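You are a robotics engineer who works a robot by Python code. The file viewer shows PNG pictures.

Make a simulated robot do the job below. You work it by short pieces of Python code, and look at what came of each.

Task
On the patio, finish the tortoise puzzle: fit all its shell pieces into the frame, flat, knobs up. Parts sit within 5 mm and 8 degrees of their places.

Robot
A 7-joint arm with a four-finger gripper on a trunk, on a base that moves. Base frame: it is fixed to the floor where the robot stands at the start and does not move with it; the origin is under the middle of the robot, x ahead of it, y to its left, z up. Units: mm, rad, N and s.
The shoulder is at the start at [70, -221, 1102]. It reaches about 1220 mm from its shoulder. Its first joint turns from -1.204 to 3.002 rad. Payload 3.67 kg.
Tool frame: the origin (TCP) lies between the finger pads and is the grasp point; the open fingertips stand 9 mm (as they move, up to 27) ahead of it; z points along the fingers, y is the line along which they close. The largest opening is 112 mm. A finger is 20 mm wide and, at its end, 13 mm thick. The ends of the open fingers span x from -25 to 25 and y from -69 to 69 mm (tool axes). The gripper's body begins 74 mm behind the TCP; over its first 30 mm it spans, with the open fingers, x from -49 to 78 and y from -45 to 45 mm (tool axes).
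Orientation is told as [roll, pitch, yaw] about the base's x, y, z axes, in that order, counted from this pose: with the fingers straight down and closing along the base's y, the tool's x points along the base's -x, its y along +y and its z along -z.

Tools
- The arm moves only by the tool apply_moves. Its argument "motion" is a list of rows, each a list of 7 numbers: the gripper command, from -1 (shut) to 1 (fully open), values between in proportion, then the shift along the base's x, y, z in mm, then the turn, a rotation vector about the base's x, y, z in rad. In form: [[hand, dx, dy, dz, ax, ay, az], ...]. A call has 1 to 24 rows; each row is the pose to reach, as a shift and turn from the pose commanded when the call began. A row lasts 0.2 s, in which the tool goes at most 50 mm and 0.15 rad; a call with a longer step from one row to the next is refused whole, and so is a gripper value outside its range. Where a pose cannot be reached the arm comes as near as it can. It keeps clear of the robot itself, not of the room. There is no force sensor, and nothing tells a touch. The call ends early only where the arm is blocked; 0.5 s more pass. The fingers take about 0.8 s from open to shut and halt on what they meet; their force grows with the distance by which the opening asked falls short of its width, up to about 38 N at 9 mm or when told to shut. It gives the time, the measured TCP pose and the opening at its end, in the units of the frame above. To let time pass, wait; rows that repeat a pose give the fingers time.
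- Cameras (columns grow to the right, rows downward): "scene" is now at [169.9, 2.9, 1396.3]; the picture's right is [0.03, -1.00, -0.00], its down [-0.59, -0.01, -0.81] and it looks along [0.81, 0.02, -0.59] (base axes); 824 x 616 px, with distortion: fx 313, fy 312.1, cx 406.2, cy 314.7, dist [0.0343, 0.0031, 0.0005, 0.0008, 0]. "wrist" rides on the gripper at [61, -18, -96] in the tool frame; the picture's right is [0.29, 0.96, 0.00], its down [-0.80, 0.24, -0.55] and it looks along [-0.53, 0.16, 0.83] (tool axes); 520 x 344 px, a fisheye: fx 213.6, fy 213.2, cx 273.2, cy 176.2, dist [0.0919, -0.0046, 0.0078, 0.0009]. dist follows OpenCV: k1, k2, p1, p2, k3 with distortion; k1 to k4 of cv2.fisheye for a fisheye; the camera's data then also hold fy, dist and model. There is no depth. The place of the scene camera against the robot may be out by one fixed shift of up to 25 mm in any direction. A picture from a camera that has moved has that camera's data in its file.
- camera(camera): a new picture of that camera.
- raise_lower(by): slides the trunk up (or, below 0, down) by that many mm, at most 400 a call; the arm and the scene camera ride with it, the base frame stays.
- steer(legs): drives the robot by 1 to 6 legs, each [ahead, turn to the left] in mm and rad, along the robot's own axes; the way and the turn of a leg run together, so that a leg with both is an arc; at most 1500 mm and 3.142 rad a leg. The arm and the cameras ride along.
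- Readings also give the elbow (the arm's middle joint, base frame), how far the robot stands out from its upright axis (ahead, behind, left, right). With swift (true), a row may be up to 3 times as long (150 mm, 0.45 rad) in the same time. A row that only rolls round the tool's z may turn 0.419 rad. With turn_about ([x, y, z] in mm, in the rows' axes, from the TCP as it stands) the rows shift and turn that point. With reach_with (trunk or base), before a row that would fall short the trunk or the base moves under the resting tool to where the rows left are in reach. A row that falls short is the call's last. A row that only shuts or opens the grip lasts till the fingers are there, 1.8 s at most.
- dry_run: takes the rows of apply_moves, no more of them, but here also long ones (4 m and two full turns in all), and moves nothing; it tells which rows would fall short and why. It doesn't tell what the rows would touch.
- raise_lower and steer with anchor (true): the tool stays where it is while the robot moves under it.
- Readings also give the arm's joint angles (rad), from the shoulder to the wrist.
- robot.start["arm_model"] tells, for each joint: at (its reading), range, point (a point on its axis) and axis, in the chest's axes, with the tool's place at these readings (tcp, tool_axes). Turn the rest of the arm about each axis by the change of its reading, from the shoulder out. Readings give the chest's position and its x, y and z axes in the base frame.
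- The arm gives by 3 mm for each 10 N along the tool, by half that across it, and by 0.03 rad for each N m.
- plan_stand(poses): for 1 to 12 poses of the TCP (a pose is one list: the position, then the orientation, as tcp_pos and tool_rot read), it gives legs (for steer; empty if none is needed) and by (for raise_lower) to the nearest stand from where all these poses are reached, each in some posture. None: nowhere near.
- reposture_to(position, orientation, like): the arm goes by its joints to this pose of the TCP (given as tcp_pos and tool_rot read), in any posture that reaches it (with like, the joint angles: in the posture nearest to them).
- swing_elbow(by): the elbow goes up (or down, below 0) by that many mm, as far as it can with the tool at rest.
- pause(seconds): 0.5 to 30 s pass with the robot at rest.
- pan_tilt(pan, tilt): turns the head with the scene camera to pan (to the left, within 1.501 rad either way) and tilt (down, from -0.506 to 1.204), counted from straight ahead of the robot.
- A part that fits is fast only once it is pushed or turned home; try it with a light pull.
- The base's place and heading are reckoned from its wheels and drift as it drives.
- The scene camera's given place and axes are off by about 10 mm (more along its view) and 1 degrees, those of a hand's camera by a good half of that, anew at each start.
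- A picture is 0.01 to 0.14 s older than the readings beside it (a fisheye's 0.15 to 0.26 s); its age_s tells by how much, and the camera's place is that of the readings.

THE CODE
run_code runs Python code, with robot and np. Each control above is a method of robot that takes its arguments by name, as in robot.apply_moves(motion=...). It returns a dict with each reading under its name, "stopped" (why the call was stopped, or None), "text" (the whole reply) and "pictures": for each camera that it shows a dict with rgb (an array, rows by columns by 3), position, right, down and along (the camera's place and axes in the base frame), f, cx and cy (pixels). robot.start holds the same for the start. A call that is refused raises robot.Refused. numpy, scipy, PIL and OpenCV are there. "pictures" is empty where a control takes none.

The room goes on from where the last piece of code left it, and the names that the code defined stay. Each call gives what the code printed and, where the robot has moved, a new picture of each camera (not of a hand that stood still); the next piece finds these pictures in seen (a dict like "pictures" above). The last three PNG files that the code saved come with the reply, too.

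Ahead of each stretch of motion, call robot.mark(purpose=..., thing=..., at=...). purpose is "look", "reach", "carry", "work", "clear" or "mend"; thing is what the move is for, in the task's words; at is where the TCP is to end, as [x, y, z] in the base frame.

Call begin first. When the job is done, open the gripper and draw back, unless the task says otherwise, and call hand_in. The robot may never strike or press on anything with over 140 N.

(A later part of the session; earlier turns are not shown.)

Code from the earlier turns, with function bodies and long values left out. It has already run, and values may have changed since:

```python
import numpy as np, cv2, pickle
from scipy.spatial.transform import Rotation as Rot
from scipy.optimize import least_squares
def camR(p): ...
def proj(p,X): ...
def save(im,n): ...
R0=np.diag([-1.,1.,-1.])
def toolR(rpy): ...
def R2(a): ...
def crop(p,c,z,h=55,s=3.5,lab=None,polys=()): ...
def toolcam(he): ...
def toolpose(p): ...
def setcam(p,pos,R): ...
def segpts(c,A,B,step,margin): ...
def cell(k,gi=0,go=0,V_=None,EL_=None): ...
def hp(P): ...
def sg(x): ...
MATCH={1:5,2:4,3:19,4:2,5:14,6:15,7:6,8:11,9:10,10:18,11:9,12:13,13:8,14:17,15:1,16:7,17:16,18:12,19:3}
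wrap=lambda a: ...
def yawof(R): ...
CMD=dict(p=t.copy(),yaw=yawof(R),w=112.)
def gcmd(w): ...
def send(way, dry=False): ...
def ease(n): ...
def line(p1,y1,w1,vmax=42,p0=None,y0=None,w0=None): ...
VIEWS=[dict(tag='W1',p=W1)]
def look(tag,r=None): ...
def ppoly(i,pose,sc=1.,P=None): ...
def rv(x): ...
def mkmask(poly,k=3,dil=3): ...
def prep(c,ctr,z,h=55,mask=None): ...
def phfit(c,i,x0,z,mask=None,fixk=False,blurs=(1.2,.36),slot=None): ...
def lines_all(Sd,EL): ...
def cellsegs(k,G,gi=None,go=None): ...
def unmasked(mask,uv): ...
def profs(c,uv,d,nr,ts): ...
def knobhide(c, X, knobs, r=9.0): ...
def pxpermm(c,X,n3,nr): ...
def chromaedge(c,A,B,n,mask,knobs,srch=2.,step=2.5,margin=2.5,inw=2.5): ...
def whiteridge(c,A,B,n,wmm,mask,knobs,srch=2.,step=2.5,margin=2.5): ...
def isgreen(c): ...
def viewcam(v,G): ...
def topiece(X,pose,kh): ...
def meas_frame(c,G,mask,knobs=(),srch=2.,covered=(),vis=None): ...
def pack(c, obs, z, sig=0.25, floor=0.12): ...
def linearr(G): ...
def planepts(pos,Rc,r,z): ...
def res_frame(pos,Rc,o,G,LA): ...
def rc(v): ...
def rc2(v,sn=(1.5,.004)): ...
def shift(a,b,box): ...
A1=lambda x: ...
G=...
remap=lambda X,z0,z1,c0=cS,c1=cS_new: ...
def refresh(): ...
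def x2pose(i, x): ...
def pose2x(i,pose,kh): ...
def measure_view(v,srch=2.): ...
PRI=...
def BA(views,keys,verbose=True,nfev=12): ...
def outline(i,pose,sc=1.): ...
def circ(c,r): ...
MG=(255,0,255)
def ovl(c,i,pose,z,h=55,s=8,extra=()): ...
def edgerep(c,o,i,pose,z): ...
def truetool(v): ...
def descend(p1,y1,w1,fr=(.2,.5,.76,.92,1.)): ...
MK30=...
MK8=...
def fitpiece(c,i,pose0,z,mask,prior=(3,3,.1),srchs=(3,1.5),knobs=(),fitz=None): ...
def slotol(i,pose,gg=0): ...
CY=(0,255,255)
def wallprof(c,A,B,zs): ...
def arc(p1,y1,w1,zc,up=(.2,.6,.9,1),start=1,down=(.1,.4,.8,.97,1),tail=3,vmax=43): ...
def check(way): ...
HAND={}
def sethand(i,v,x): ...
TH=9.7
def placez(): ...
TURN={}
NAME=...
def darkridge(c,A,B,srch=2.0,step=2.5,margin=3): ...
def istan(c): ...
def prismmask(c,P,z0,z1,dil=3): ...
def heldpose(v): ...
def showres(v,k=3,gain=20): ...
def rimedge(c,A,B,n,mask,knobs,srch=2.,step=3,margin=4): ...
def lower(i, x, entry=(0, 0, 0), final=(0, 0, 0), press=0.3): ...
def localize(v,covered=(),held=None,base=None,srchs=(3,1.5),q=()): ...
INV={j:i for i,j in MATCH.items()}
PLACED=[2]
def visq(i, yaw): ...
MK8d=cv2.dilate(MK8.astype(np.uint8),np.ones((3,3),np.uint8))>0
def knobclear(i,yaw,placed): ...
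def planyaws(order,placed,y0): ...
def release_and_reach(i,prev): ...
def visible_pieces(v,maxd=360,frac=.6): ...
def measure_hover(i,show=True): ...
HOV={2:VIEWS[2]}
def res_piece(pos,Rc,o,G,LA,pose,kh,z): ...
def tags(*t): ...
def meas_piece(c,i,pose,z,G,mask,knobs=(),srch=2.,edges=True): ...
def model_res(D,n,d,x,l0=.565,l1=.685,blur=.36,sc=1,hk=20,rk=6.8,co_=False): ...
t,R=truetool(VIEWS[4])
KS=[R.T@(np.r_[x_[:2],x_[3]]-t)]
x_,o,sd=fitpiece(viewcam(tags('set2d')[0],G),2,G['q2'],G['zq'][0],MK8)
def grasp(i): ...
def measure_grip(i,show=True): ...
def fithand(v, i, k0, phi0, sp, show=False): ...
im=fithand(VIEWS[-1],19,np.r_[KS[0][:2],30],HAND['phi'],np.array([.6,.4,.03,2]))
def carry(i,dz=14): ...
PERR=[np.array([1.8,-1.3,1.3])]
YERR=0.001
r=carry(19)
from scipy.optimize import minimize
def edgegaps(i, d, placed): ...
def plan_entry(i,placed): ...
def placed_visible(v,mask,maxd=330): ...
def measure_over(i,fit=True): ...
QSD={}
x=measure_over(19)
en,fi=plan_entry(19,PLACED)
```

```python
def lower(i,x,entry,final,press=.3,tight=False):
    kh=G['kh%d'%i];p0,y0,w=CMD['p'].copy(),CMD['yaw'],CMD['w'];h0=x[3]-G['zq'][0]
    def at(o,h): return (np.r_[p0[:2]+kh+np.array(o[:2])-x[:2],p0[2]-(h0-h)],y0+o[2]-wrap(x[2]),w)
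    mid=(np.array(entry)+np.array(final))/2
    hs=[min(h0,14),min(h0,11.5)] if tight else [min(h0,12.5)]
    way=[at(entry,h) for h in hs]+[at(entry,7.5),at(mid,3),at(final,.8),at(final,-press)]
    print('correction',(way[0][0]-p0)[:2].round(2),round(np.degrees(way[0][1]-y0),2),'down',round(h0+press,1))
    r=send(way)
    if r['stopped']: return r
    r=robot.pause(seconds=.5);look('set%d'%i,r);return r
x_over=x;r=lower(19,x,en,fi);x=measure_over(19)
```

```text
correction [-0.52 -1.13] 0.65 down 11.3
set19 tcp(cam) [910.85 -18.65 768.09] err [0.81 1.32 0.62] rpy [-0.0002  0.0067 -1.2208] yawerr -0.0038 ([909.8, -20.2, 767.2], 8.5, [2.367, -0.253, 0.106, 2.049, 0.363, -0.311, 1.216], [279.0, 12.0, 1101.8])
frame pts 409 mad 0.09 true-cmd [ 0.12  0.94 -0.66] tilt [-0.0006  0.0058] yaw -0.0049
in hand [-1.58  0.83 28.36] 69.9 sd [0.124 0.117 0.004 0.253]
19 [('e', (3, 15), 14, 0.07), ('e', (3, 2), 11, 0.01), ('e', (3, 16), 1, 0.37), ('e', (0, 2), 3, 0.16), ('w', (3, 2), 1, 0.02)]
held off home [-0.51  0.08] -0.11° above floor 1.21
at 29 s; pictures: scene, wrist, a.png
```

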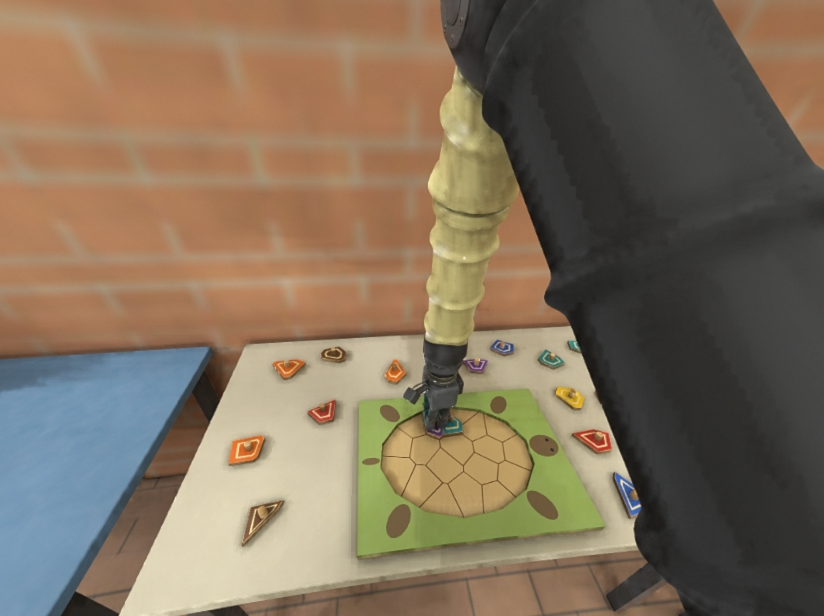

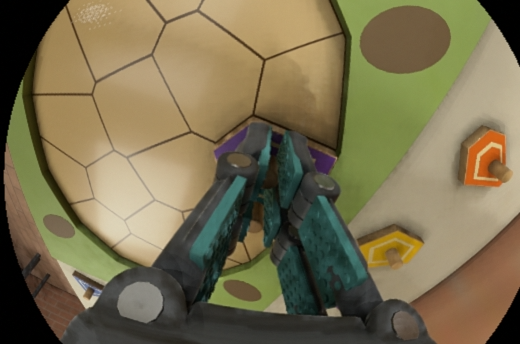

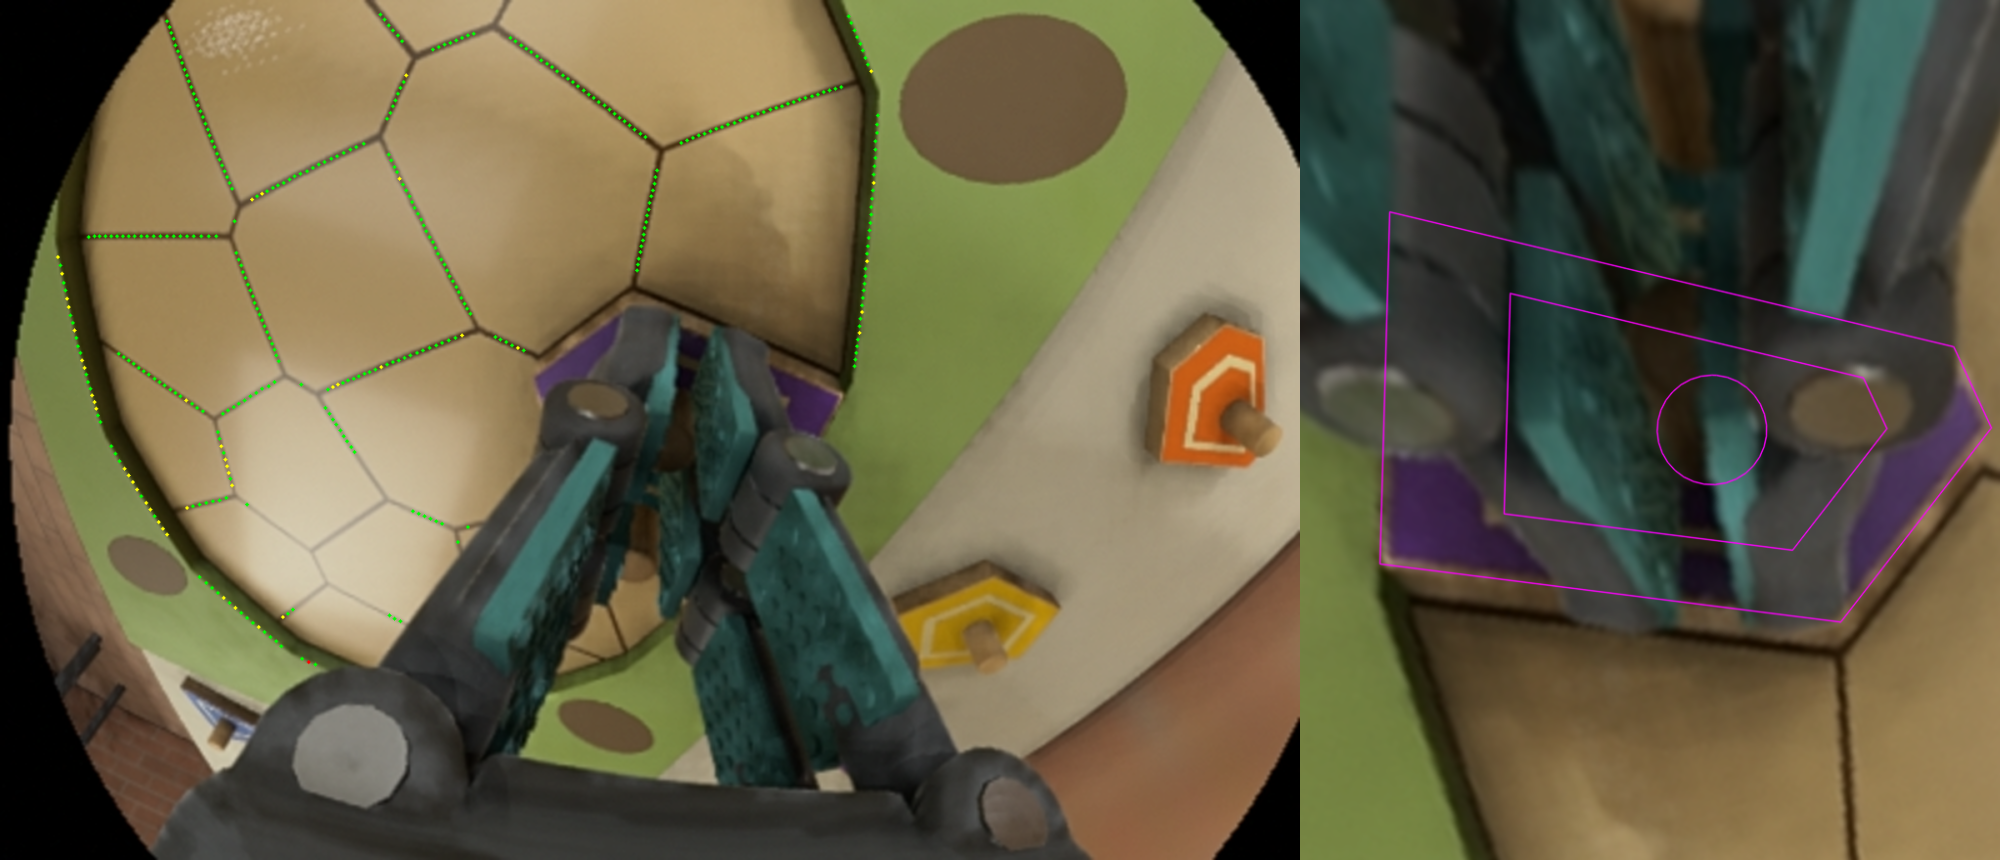

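```python
def at_floor(i,v=None):
    v=v or VIEWS[-1];t,R=truetool(v);k=HAND['k'].copy();dz=(t+R@k)[2]-G['zq'][0];k+=dz*np.array([.45,-.1,1])
    fithand(v,i,k,HAND['phi'],np.array([.5,.5,.03,.02]));ps,z=heldpose(v);x=np.r_[ps[:2],wrap(ps[2]),z];print('at floor: off home',(x[:2]-G['kh%d'%i]).round(2),'%.2f°'%np.degrees(x[2]));return x
x=at_floor(19);c=viewcam(VIEWS[-1],G)
save(crop(c,G['kh19']+[8,14],G['zf'][0],h=50,s=14,polys=[(outline(19,x[:3]),MG),(cellsegs(3,G,0,0)[0],CY)]),'a.png')
```

```text
in hand [-1.9   0.98 29.56] 69.6 sd [0.11  0.138 0.005 0.02 ]
19 [('e', (3, 15), 13, 0.03), ('e', (3, 2), 11, -0.04), ('e', (3, 16), 1, 0.84), ('e', (0, 2), 3, 0.57), ('w', (3, 2), 1, -0.2)]
at floor: off home [-0.26 -0.16] -0.41°
at 29 s; pictures: a.png
```

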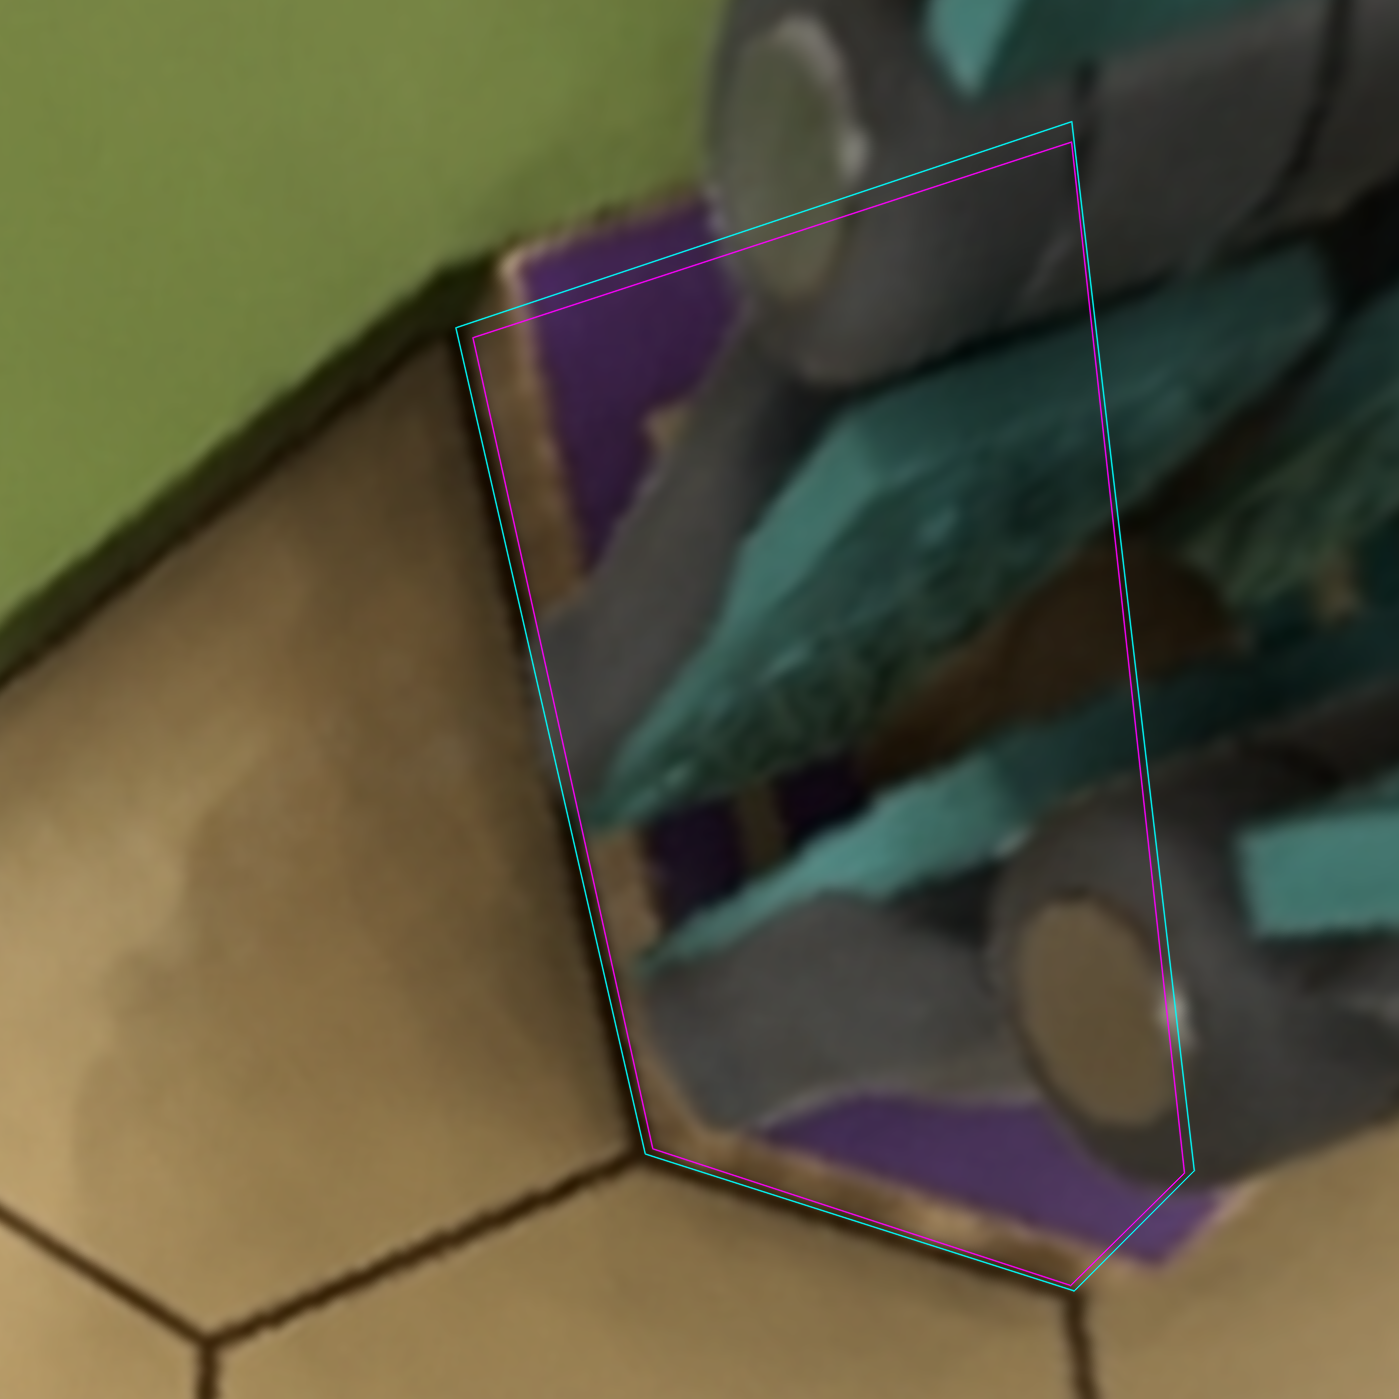

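```python
def placed(i,x):
    G['q%d'%i]=x[:3].copy();PLACED.append(i);v=[u for u in VIEWS if u['tag']=='over%d'%i][-1];PERR.append(truetool(v)[0]-v['cmd']['p'])
placed(19,x)
def descend_to(i):
    v=HOV[i];t,R=truetool(v);kr=np.r_[np.median(KS,0)[:2],32];d=np.r_[G['p%d'%i][:2],G['zt']]-(t+R@kr);p1=CMD['p']+d;p1[2]=np.clip(.5*p1[2]+.5*760.5,759,763)
    print('descent',d.round(2),'z',p1[2].round(1))
    if np.linalg.norm(d[:2])>14 or not 60<-d[2]<90: raise RuntimeError('odd descent')
    way=descend(p1,CMD['yaw'],30,fr=(.22,.56,.84,.97,1,1))
    r=send(way)
    if r['stopped']: raise RuntimeError('stopped')
    look('low%d'%i,r);return r
def measure_low(i):
    v=VIEWS[-1];h=HOV[i];t0_,_=truetool(h);t1,_=toolpose(v['p']);exp=t0_+v['cmd']['p']-h['cmd']['p']
    v.update(mask=MK30,sn=(1.5,.003),frame=False);G['n_'+v['tag']]=np.r_[(exp-t1)*.5,0,0,0]
    v['pieces']=sorted(set([j for j in visible_pieces(v,300,.5) if j in h['op']]+[i]))
    for sr in(4,2,1.5):
        measure_view(v,sr);BA([h,v],['p%d'%j for j in h['op']]+['kh%d'%i],verbose=0)
    t,R=truetool(v);k=R.T@(np.r_[G['p%d'%i][:2],G['zt']]-t);LOW[i]=v
    c=viewcam(v,G);o=v['op'][i];r_=res_piece(c['position'],camR(c),o,G,linearr(G),G['p%d'%i],G['kh%d'%i],G['zt'][0])
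    print('knob in tool',k.round(2),'n',len(r_),'rms %.2f'%np.sqrt(np.mean(r_**2)),'kh',G['kh%d'%i].round(2),list(v['op']),'tool vs cmd',(t-truetool(h)[0]-v['cmd']['p']+h['cmd']['p']).round(2))
    save(ovl(c,i,G['p%d'%i],G['zt'][0]),'b.png')
    return k
LOW={}
def close_on(i,k):
    t,R=truetool(LOW[i]);kr=np.r_[np.median(KS,0)[:2],np.clip(k[2],30.5,32.5)];d=R@(k-kr);p1=CMD['p']+d
    if np.linalg.norm(d)>5: raise RuntimeError('odd offset')
    way=([(p1,CMD['yaw'],21)] if np.linalg.norm(d)>.6 else [])
    if not way: p1=CMD['p'];kr[2]=k[2]
    r=send(way+[(p1,CMD['yaw'],2)]);look('grip%d'%i,r)
    if not 6.5<r['gripper_width']<11: raise RuntimeError('odd width')
    phi=wrap(G['p%d'%i][2]-yawof(R));im=fithand(VIEWS[-1],i,kr,phi,np.array([.6,.6,.03,.2]));print('turned in the grip %.2f°'%np.degrees(wrap(HAND['phi']-phi)));save(im,'c.png');KS.append(HAND['k'].copy())
r=release_and_reach(1,19);look('hover1',r);measure_hover(1)
```

```text
rows 15 yaw -65.5
hover1 tcp(cam) [688.58 290.96 835.1 ] err [ 1.7  -0.11  1.1 ] rpy [ 0.0056  0.0034 -1.1451] yawerr -0.0016 ([688.4, 289.2, 834.5], 51.5, [2.368, -0.278, 0.922, 2.037, -0.895, -0.595, 2.901], [280.3, 12.4, 1103.3])
P 1 pose [687.916 289.568   4.184] kh [956.27 -78.71] photometric kh [ 0.06 -0.43] rms 0.17 n 77 e 13.5 view dz -1.22 [1, 3]
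1 [('e', (5, 4), 20, 0.1), ('e', (5, 6), 7, 0.15), ('e', (0, 2), 3, -0.0), ('e', (0, 3), 21, 0.1), ('w', (5, 4), 6, 0.01), ('w', (5, 6), 13, -0.0), ('w', (0, 3), 7, 0.02)]
at 35 s; pictures: scene, wrist, a.png
```

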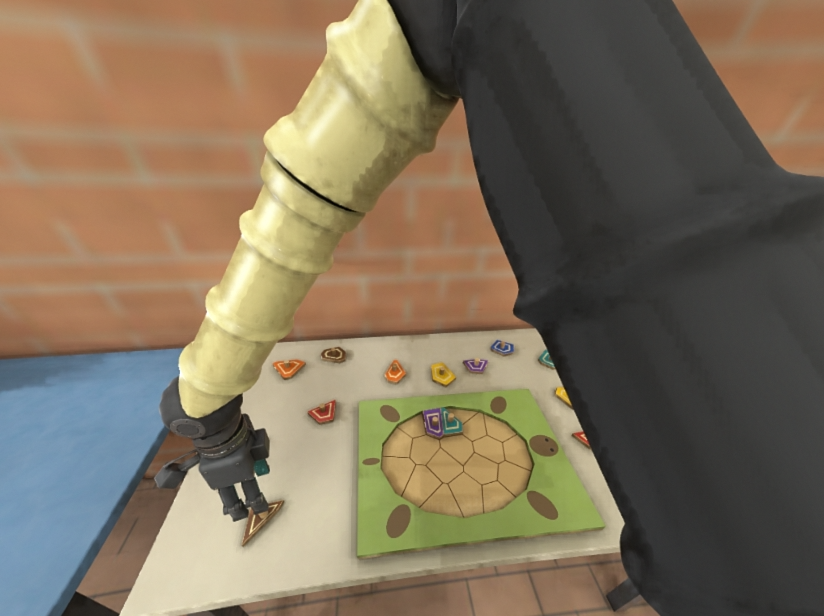

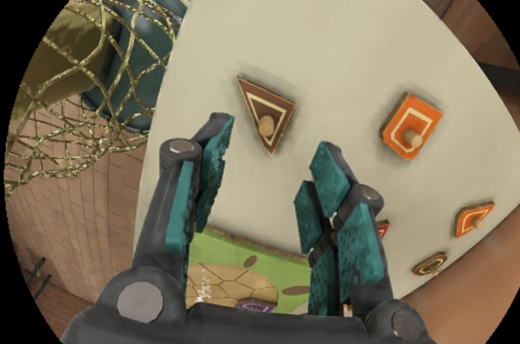

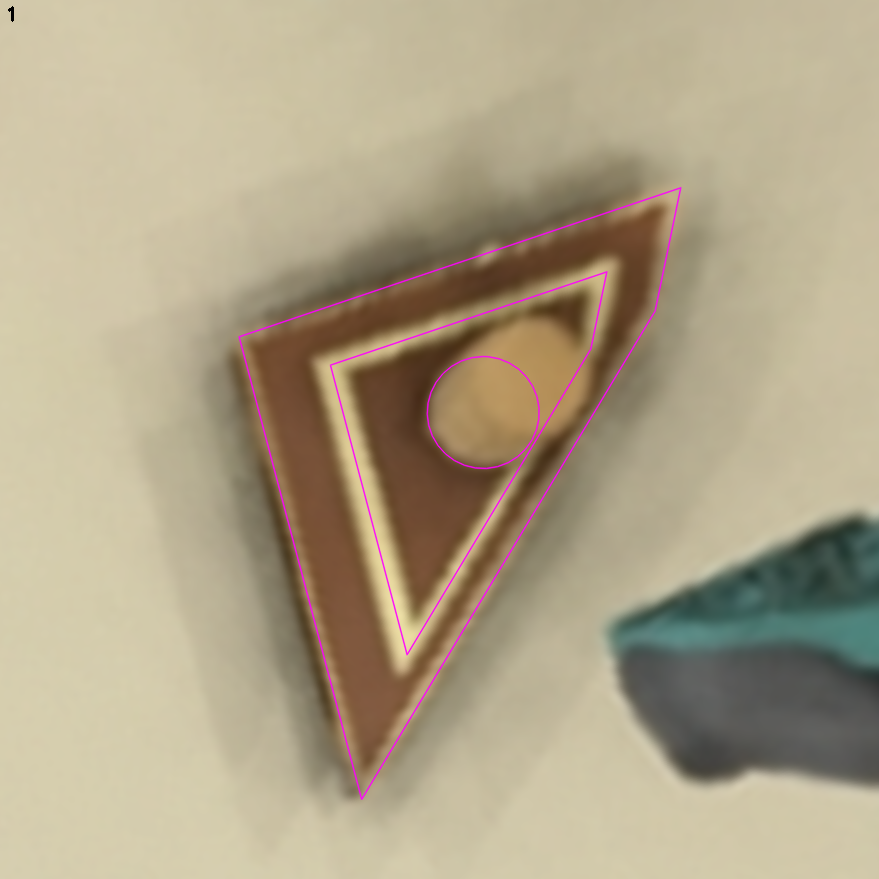

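```python
for y in range(45,101,5): print(y,round(knobclear(1,np.radians(y),PLACED),1),round(visq(1,np.radians(y)),2))
for dy in(0,.1,.2): print(send(descend([686,289.5,760],CMD['yaw']+dy,30),True)['text'])
print(r['text'])
```

```text
45 4.6 0.2
50 5.0 0.2
55 5.1 0.21
60 4.9 0.25
65 4.4 0.26
70 3.7 0.29
75 2.7 0.33
80 1.4 0.34
85 -0.1 0.35
90 -1.8 0.36
95 -3.8 0.38
100 -5.8 0.39
would fall short: row 4, 5 (row 4: the arm would meet the robot's body; short by 9.0 mm and 0.0 rad; another posture of the arm reaches the last pose; with reach_with the robot looks for a place from which the rows are in reach)
every row is in reach
every row is in reach
t: 34.5
tcp_pos: [688.4, 289.2, 834.5]
tool_rot: [0.002, 0.005, -1.144]
gripper_width: 51.5
joint angles: [2.368, -0.278, 0.922, 2.037, -0.895, -0.595, 2.901]
elbow: [710.5, 0.5, 1438.5]
joints allow a turn about the tool's z of: [0.0, -6.109]
trunk travel left (down, up): [-550.0, 290.0]
robot x, y, heading: [280.0, 11.7, 0.089]
stands out: [523.0, 280.0, 317.0, 304.0]
chest position: [280.3, 12.4, 1103.3]
chest axes: [[0.996, 0.0888, -0.0001], [-0.0888, 0.996, 0.0001], [0.0001, -0.0001, 1.0]]
head pan, tilt: [0.026, 0.632]
at 35 s; pictures: scene, wrist
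```

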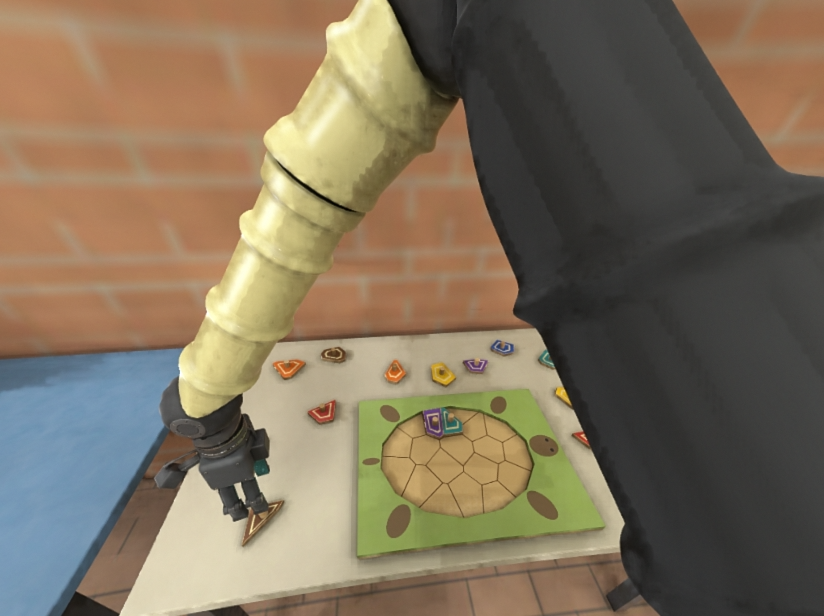

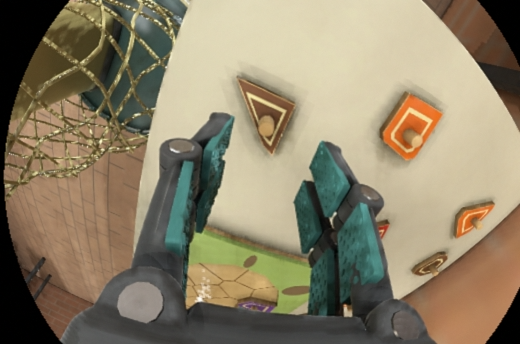

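```python
def descend_to(i,dyaw=0.):
    v=HOV[i];t,R=truetool(v);kr=np.r_[np.median(KS,0)[:2],32];R=Rot.from_rotvec([0,0,dyaw]).as_matrix()@R;d=np.r_[G['p%d'%i][:2],G['zt']]-(t+R@kr);p1=CMD['p']+d;p1[2]=np.clip(.5*p1[2]+.5*760.5,759,763)
    print('descent',d.round(2),'z',p1[2].round(1))
    if np.linalg.norm(d[:2])>14 or not 60<-d[2]<90: raise RuntimeError('odd descent')
    way=descend(p1,CMD['yaw']+dyaw,30,fr=(.22,.56,.84,.97,1,1))
    if not check(way): raise RuntimeError('reach')
    r=send(way)
    if r['stopped']: raise RuntimeError('stopped')
    look('low%d'%i,r);return r
descend_to(1,.18);k=measure_low(1)
```

```text
descent [ -2.1   -1.17 -74.11] z 760.2
low1 tcp(cam) [686.95 290.07 759.34] err [ 2.17  0.17 -0.85] rpy [-0.0008  0.0041 -0.9617] yawerr 0.0018 ([684.9, 290.1, 758.9], 29.4, [2.234, -0.335, 0.857, 2.011, -1.089, -0.546, 2.871], [280.6, 12.3, 1103.4])
knob in tool [-1.35  0.83 30.31] n 57 rms 0.24 kh [956.29 -78.64] [1, 3] tool vs cmd [ 0.07  0.27 -1.92]
at 36 s; pictures: scene, wrist, b.png
```

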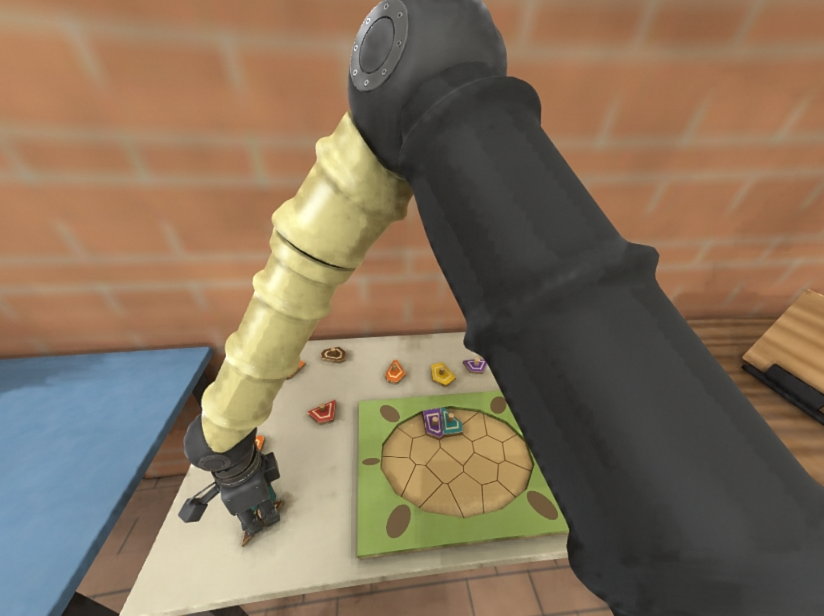

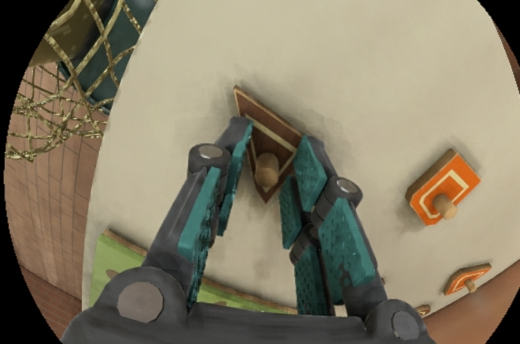

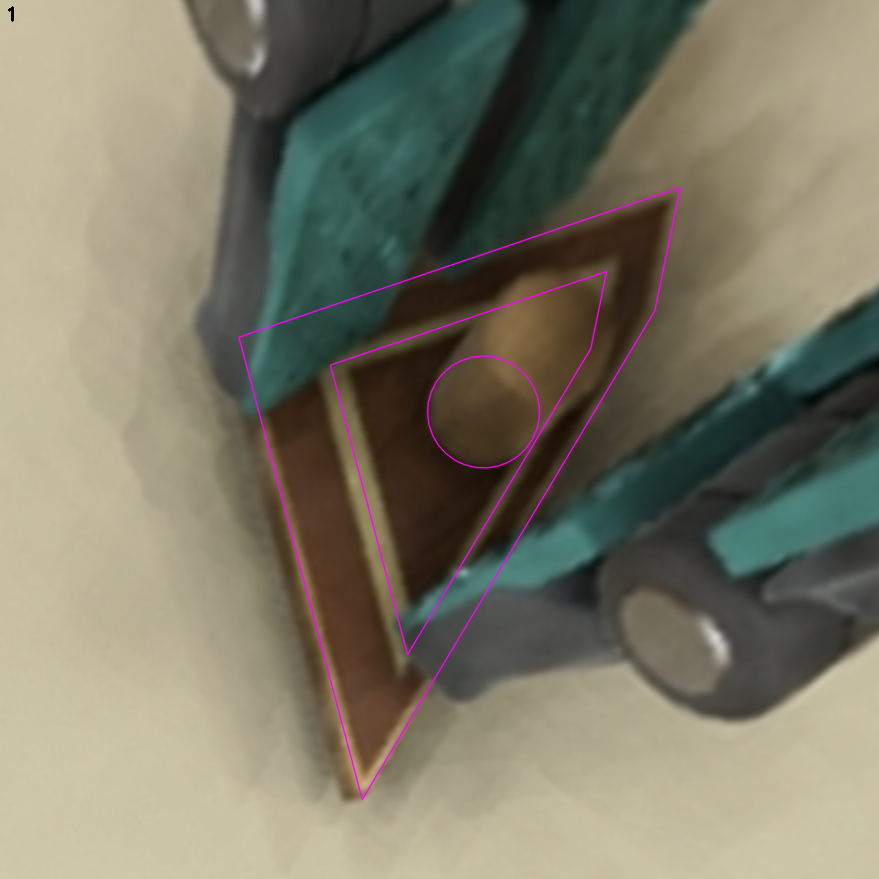

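```python
CUR={'i':0}
def chromaedge(c,A,B,n,mask,knobs,srch=2.,step=2.5,margin=2.5,inw=2.5):
    o=segpts(c,A,B,step,margin)
    if o is None: return np.zeros((0,2))
    X,uv,d,nr=o;k=pxpermm(c,X,np.r_[n,0],nr);nr=nr*np.sign(k)[:,None]
    ok=unmasked(mask,uv)&unmasked(mask,uv-1.5*nr)&knobhide(c,X,knobs)
    if not ok.any(): return np.zeros((0,2))
    uv,d,nr=uv[ok],d[ok],nr[ok];ts=np.arange(-srch-inw,srch+2.51,.25);pr=profs(c,uv,d,nr,ts);out=[];m=int(inw*4)
    Wd=np.array([.70,.58,.415]);Wd/=np.linalg.norm(Wd);brown=NAME.get(CUR['i'])=='brown'
    for i in range(len(uv)):
        if brown:
            a=-pr[i,:,1];gd=a[m-3:-13]-a[m+3:-7];pk=[j for j in range(1,len(gd)-1) if gd[j]>=gd[j-1] and gd[j]>gd[j+1] and gd[j]>max(8,.5*gd.max())]
            if not pk: continue
            j=pk[0];c0=pr[i,j+m-6]
            if c0[0]<1.2*c0[1]: continue
            out.append(uv[i]+nr[i]*(ts[j+m]+.1+.125*(gd[j-1]-gd[j+1])/(gd[j-1]-2*gd[j]+gd[j+1]-1e-9)));continue
        q=pr[i]-np.outer(pr[i]@Wd,Wd);ref=q[int(srch*4)];nn=np.linalg.norm(ref)
        if nn<10: continue
        a=np.maximum(q@ref/nn,0);gd=a[m-4:-14]-a[m+4:-6];j=gd.argmax()
        if j==0 or j==len(gd)-1: continue
        j+=m;hi=a[j-9:j-5].mean();lo=a[j+4:j+9].min()
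        if hi-lo<0.5*nn or hi<0.6*nn: continue
        h=(hi+lo)/2;cr=[t for t in range(j-4,j+4) if a[t]>=h>a[t+1]]
        if cr: t=cr[0];out.append(uv[i]+nr[i]*(ts[t]+.25*(a[t]-h)/(a[t]-a[t+1])))
    return np.array(out).reshape(-1,2)
_mp=meas_piece
def meas_piece(c,i,*a,**k): CUR['i']=i;return _mp(c,i,*a,**k)
measure_view(HOV[1],1.5);k=measure_low(1)
for v in(HOV[1],LOW[1]):
    for j in(1,3): edgerep(viewcam(v,G),v['op'][j],j,G['p%d'%j],G['zt'][0])
close_on(1,k)
PERR=[np.array([1.2,-.2,-.3])]+PERR
r=carry(1,15.5);x=measure_over(1);en,fi=plan_entry(1,PLACED)
```

```text
knob in tool [-1.79  1.06 31.  ] n 84 rms 0.10 kh [956.21 -78.36] [1, 3] tool vs cmd [ 0.04  0.05 -2.56]
1 [('e', (5, 4), 20, -0.24), ('e', (5, 6), 23, -0.17), ('e', (0, 2), 3, -0.26), ('e', (0, 3), 21, -0.21), ('w', (5, 4), 5, 0.08), ('w', (5, 6), 13, 0.05), ('w', (0, 3), 7, 0.1)]
3 [('e', (19, 18), 1, -0.08), ('e', (19, 16), 14, -0.2), ('e', (19, 11), 10, 0.09), ('e', (19, 12), 1, 0.24), ('e', (19, 13), 16, -0.13), ('e', (19, 15), 13, 0.14), ('w', (19, 16), 4, 0.23), ('w', (19, 11), 6, 0.06), ('w', (19, 12), 1, 0.05), ('w', (19, 13), 9, 0.02), ('w', (19, 15), 8, 0.06)]
1 [('e', (5, 4), 9, 0.13), ('e', (5, 6), 30, 0.03), ('e', (0, 2), 4, 0.04), ('e', (0, 3), 14, 0.01), ('w', (5, 4), 5, 0.05), ('w', (5, 6), 18, -0.01), ('w', (0, 3), 4, 0.05)]
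3 [('e', (19, 18), 1, -0.45), ('e', (19, 16), 14, -0.4), ('e', (19, 11), 9, 0.23), ('e', (19, 12), 1, 0.21), ('e', (19, 13), 21, -0.02), ('e', (19, 15), 12, 0.15), ('w', (19, 18), 1, 0.15), ('w', (19, 16), 4, 0.33), ('w', (19, 11), 5, 0.06), ('w', (19, 12), 1, 0.06), ('w', (19, 13), 12, -0.01), ('w', (19, 15), 7, 0.03)]
grip1 tcp(cam) [687.31 289.97 759.02] err [ 2.01  0.54 -1.17] rpy [-0.0011  0.0043 -0.9618] yawerr 0.0017 ([685.3, 290.0, 758.6], 8.8, [2.234, -0.335, 0.855, 2.011, -1.089, -0.545, 2.869], [280.4, 12.5, 1103.4])
in hand [-0.91  0.89 30.98] -66.03 sd [0.108 0.21  0.005 0.199]
1 [('e', (5, 6), 24, 0.0), ('e', (0, 3), 12, 0.01), ('w', (5, 6), 2, -0.19)]
turned in the grip -0.86°
rows 21 yaw 66.0
over1 tcp(cam) [957.07 -78.78 783.72] err [ 1.62  0.57 -0.3 ] rpy [-0.0031  0.0004  1.1516] yawerr 0.0002 ([957.0, -79.0, 784.0], 8.8, [2.039, 0.607, 0.759, 1.986, -1.391, -0.956, 0.101], [280.0, 11.8, 1101.0])
placed: P2(47) [0.06 0.5 ] -0.1° [chg 0.13] P19(26) [-0.47  0.23] -0.6° [chg 0.45]
frame pts 414 mad 0.07 true-cmd [ 2.63 -0.61 -1.59] tilt [-0.0028  0.0018] yaw -0.0014
in hand [-0.9   0.96 30.92] -66.52 sd [0.117 0.198 0.005 0.291]
1 [('e', (5, 6), 24, 0.05), ('e', (0, 3), 12, -0.01), ('w', (5, 6), 3, -0.26)]
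held off home [ 1.42 -0.48] -0.63° above floor 14.26
entry [-1.243 -2.266 -0.003] min gap 2.05 | final [-0.235  0.092  0.001] min gap 1.09 | nominal min gap 0.90
at 42 s; pictures: scene, wrist, b.png, c.png, a.png
```

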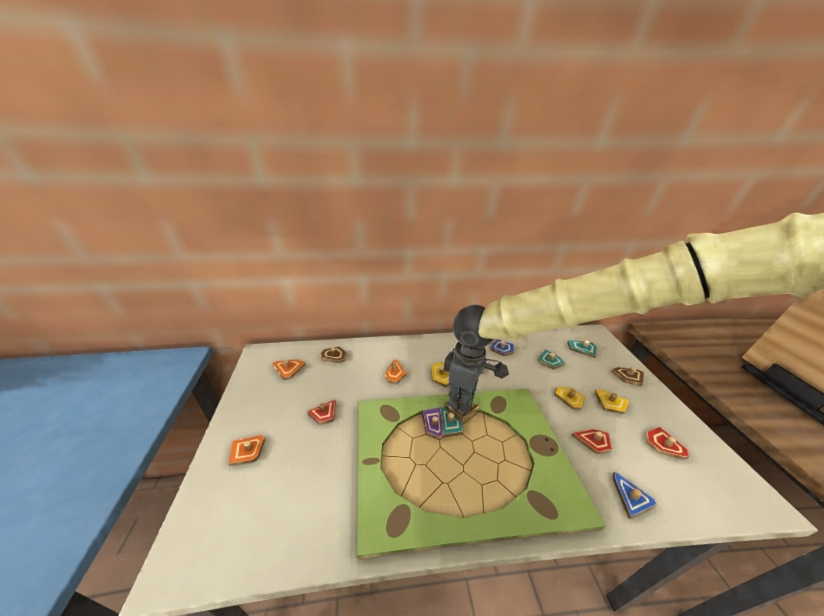

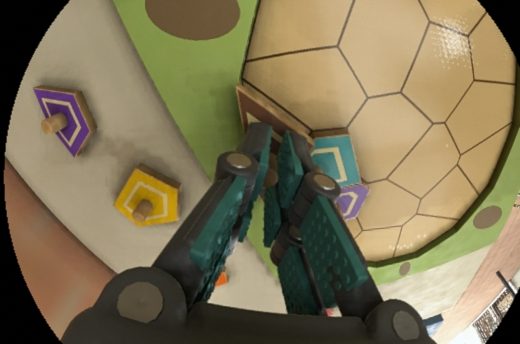

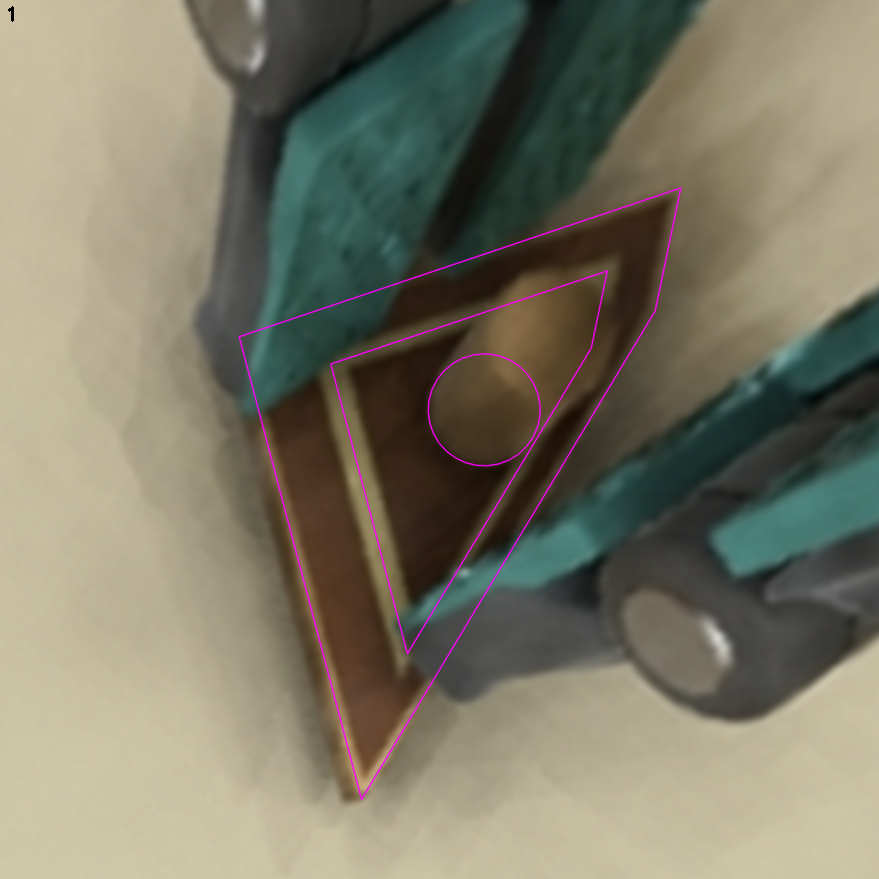

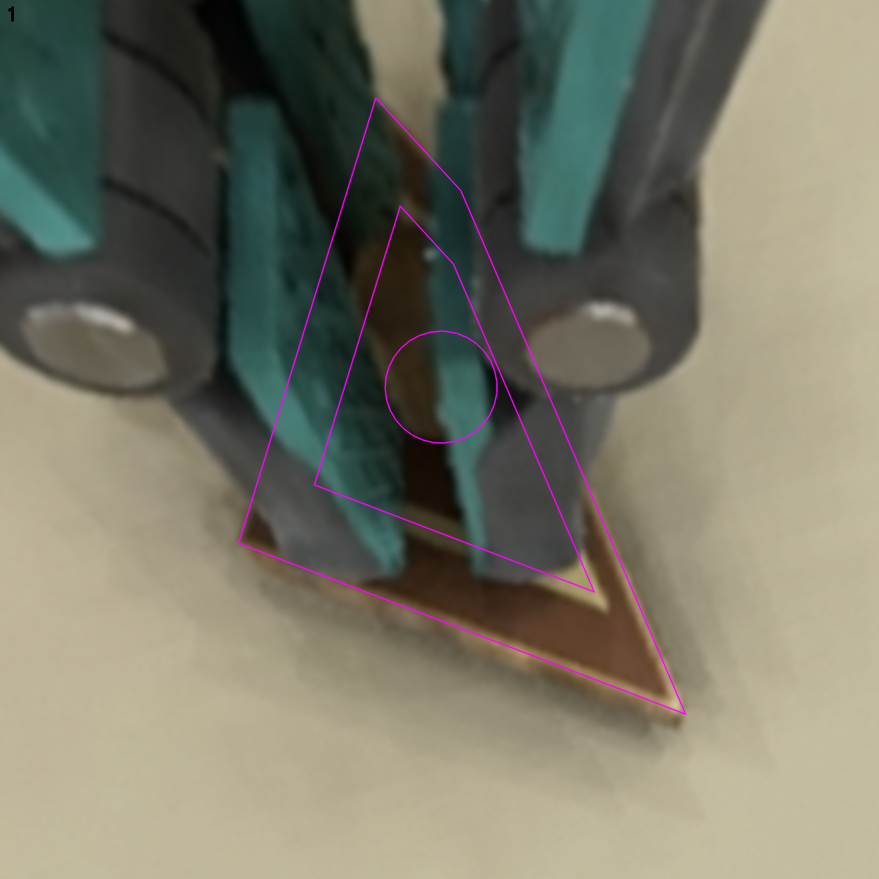

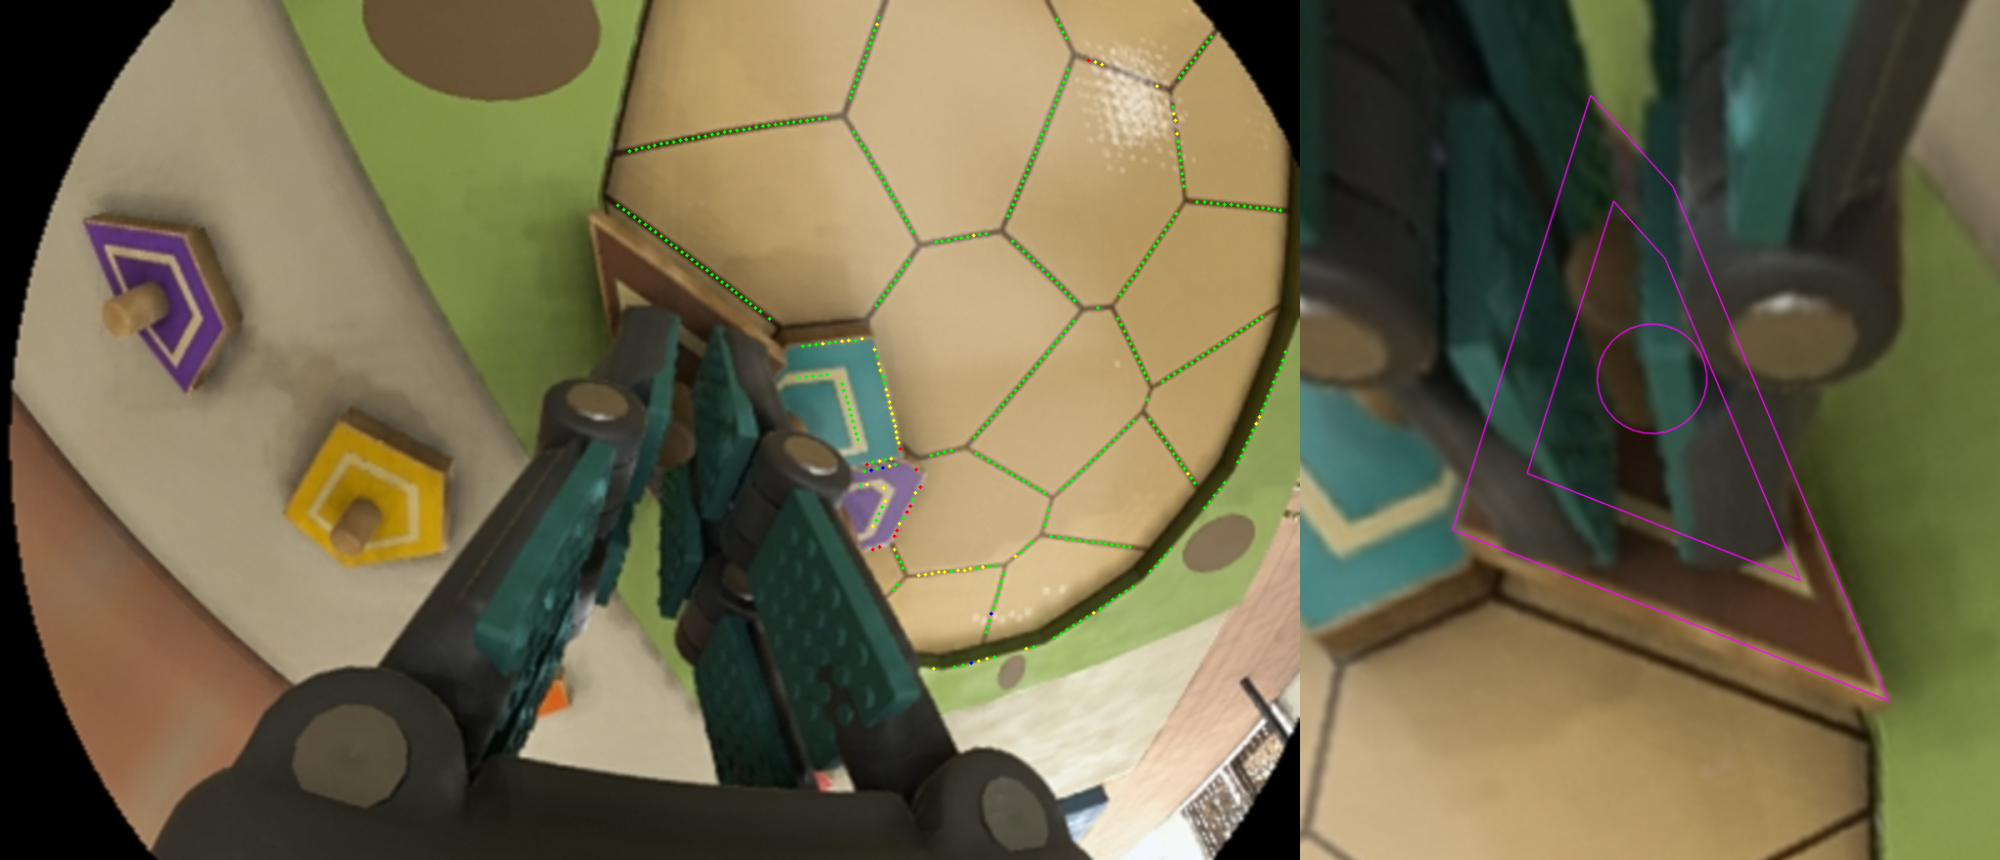

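```python
r=lower(1,x,.7*en,fi);x=measure_over(1);x=at_floor(1)
```

```text
correction [-2.29 -1.11] 0.53 down 14.6
set1 tcp(cam) [956.69 -78.22 767.09] err [ 2.9   0.56 -2.37] rpy [-0.0039  0.0024  1.1593] yawerr -0.0040 ([955.7, -78.1, 768.9], 8.8, [2.023, 0.597, 0.747, 1.983, -1.41, -0.934, 0.105], [280.0, 11.8, 1101.0])
placed: P2(52) [0.03 0.55] -0.1° [chg 0.06] P19(31) [-0.61  0.4 ] -0.7° [chg 0.22]
frame pts 406 mad 0.08 true-cmd [ 2.6  -0.01 -1.83] tilt [-0.0025  0.0013] yaw -0.0044
in hand [-1.04  0.96 30.86] -66.68 sd [0.113 0.193 0.004 0.29 ]
1 [('e', (5, 6), 24, 0.03), ('e', (0, 3), 12, -0.02), ('w', (5, 6), 4, -0.12)]
held off home [-0.22  0.84] -0.28° above floor -0.46
in hand [-0.94  1.02 30.39] -66.68 sd [0.089 0.197 0.004 0.02 ]
1 [('e', (5, 6), 24, 0.03), ('e', (0, 3), 12, -0.02), ('w', (5, 6), 4, -0.08)]
at floor: off home [-0.32  0.77] -0.28°
at 44 s; pictures: scene, wrist, a.png
```

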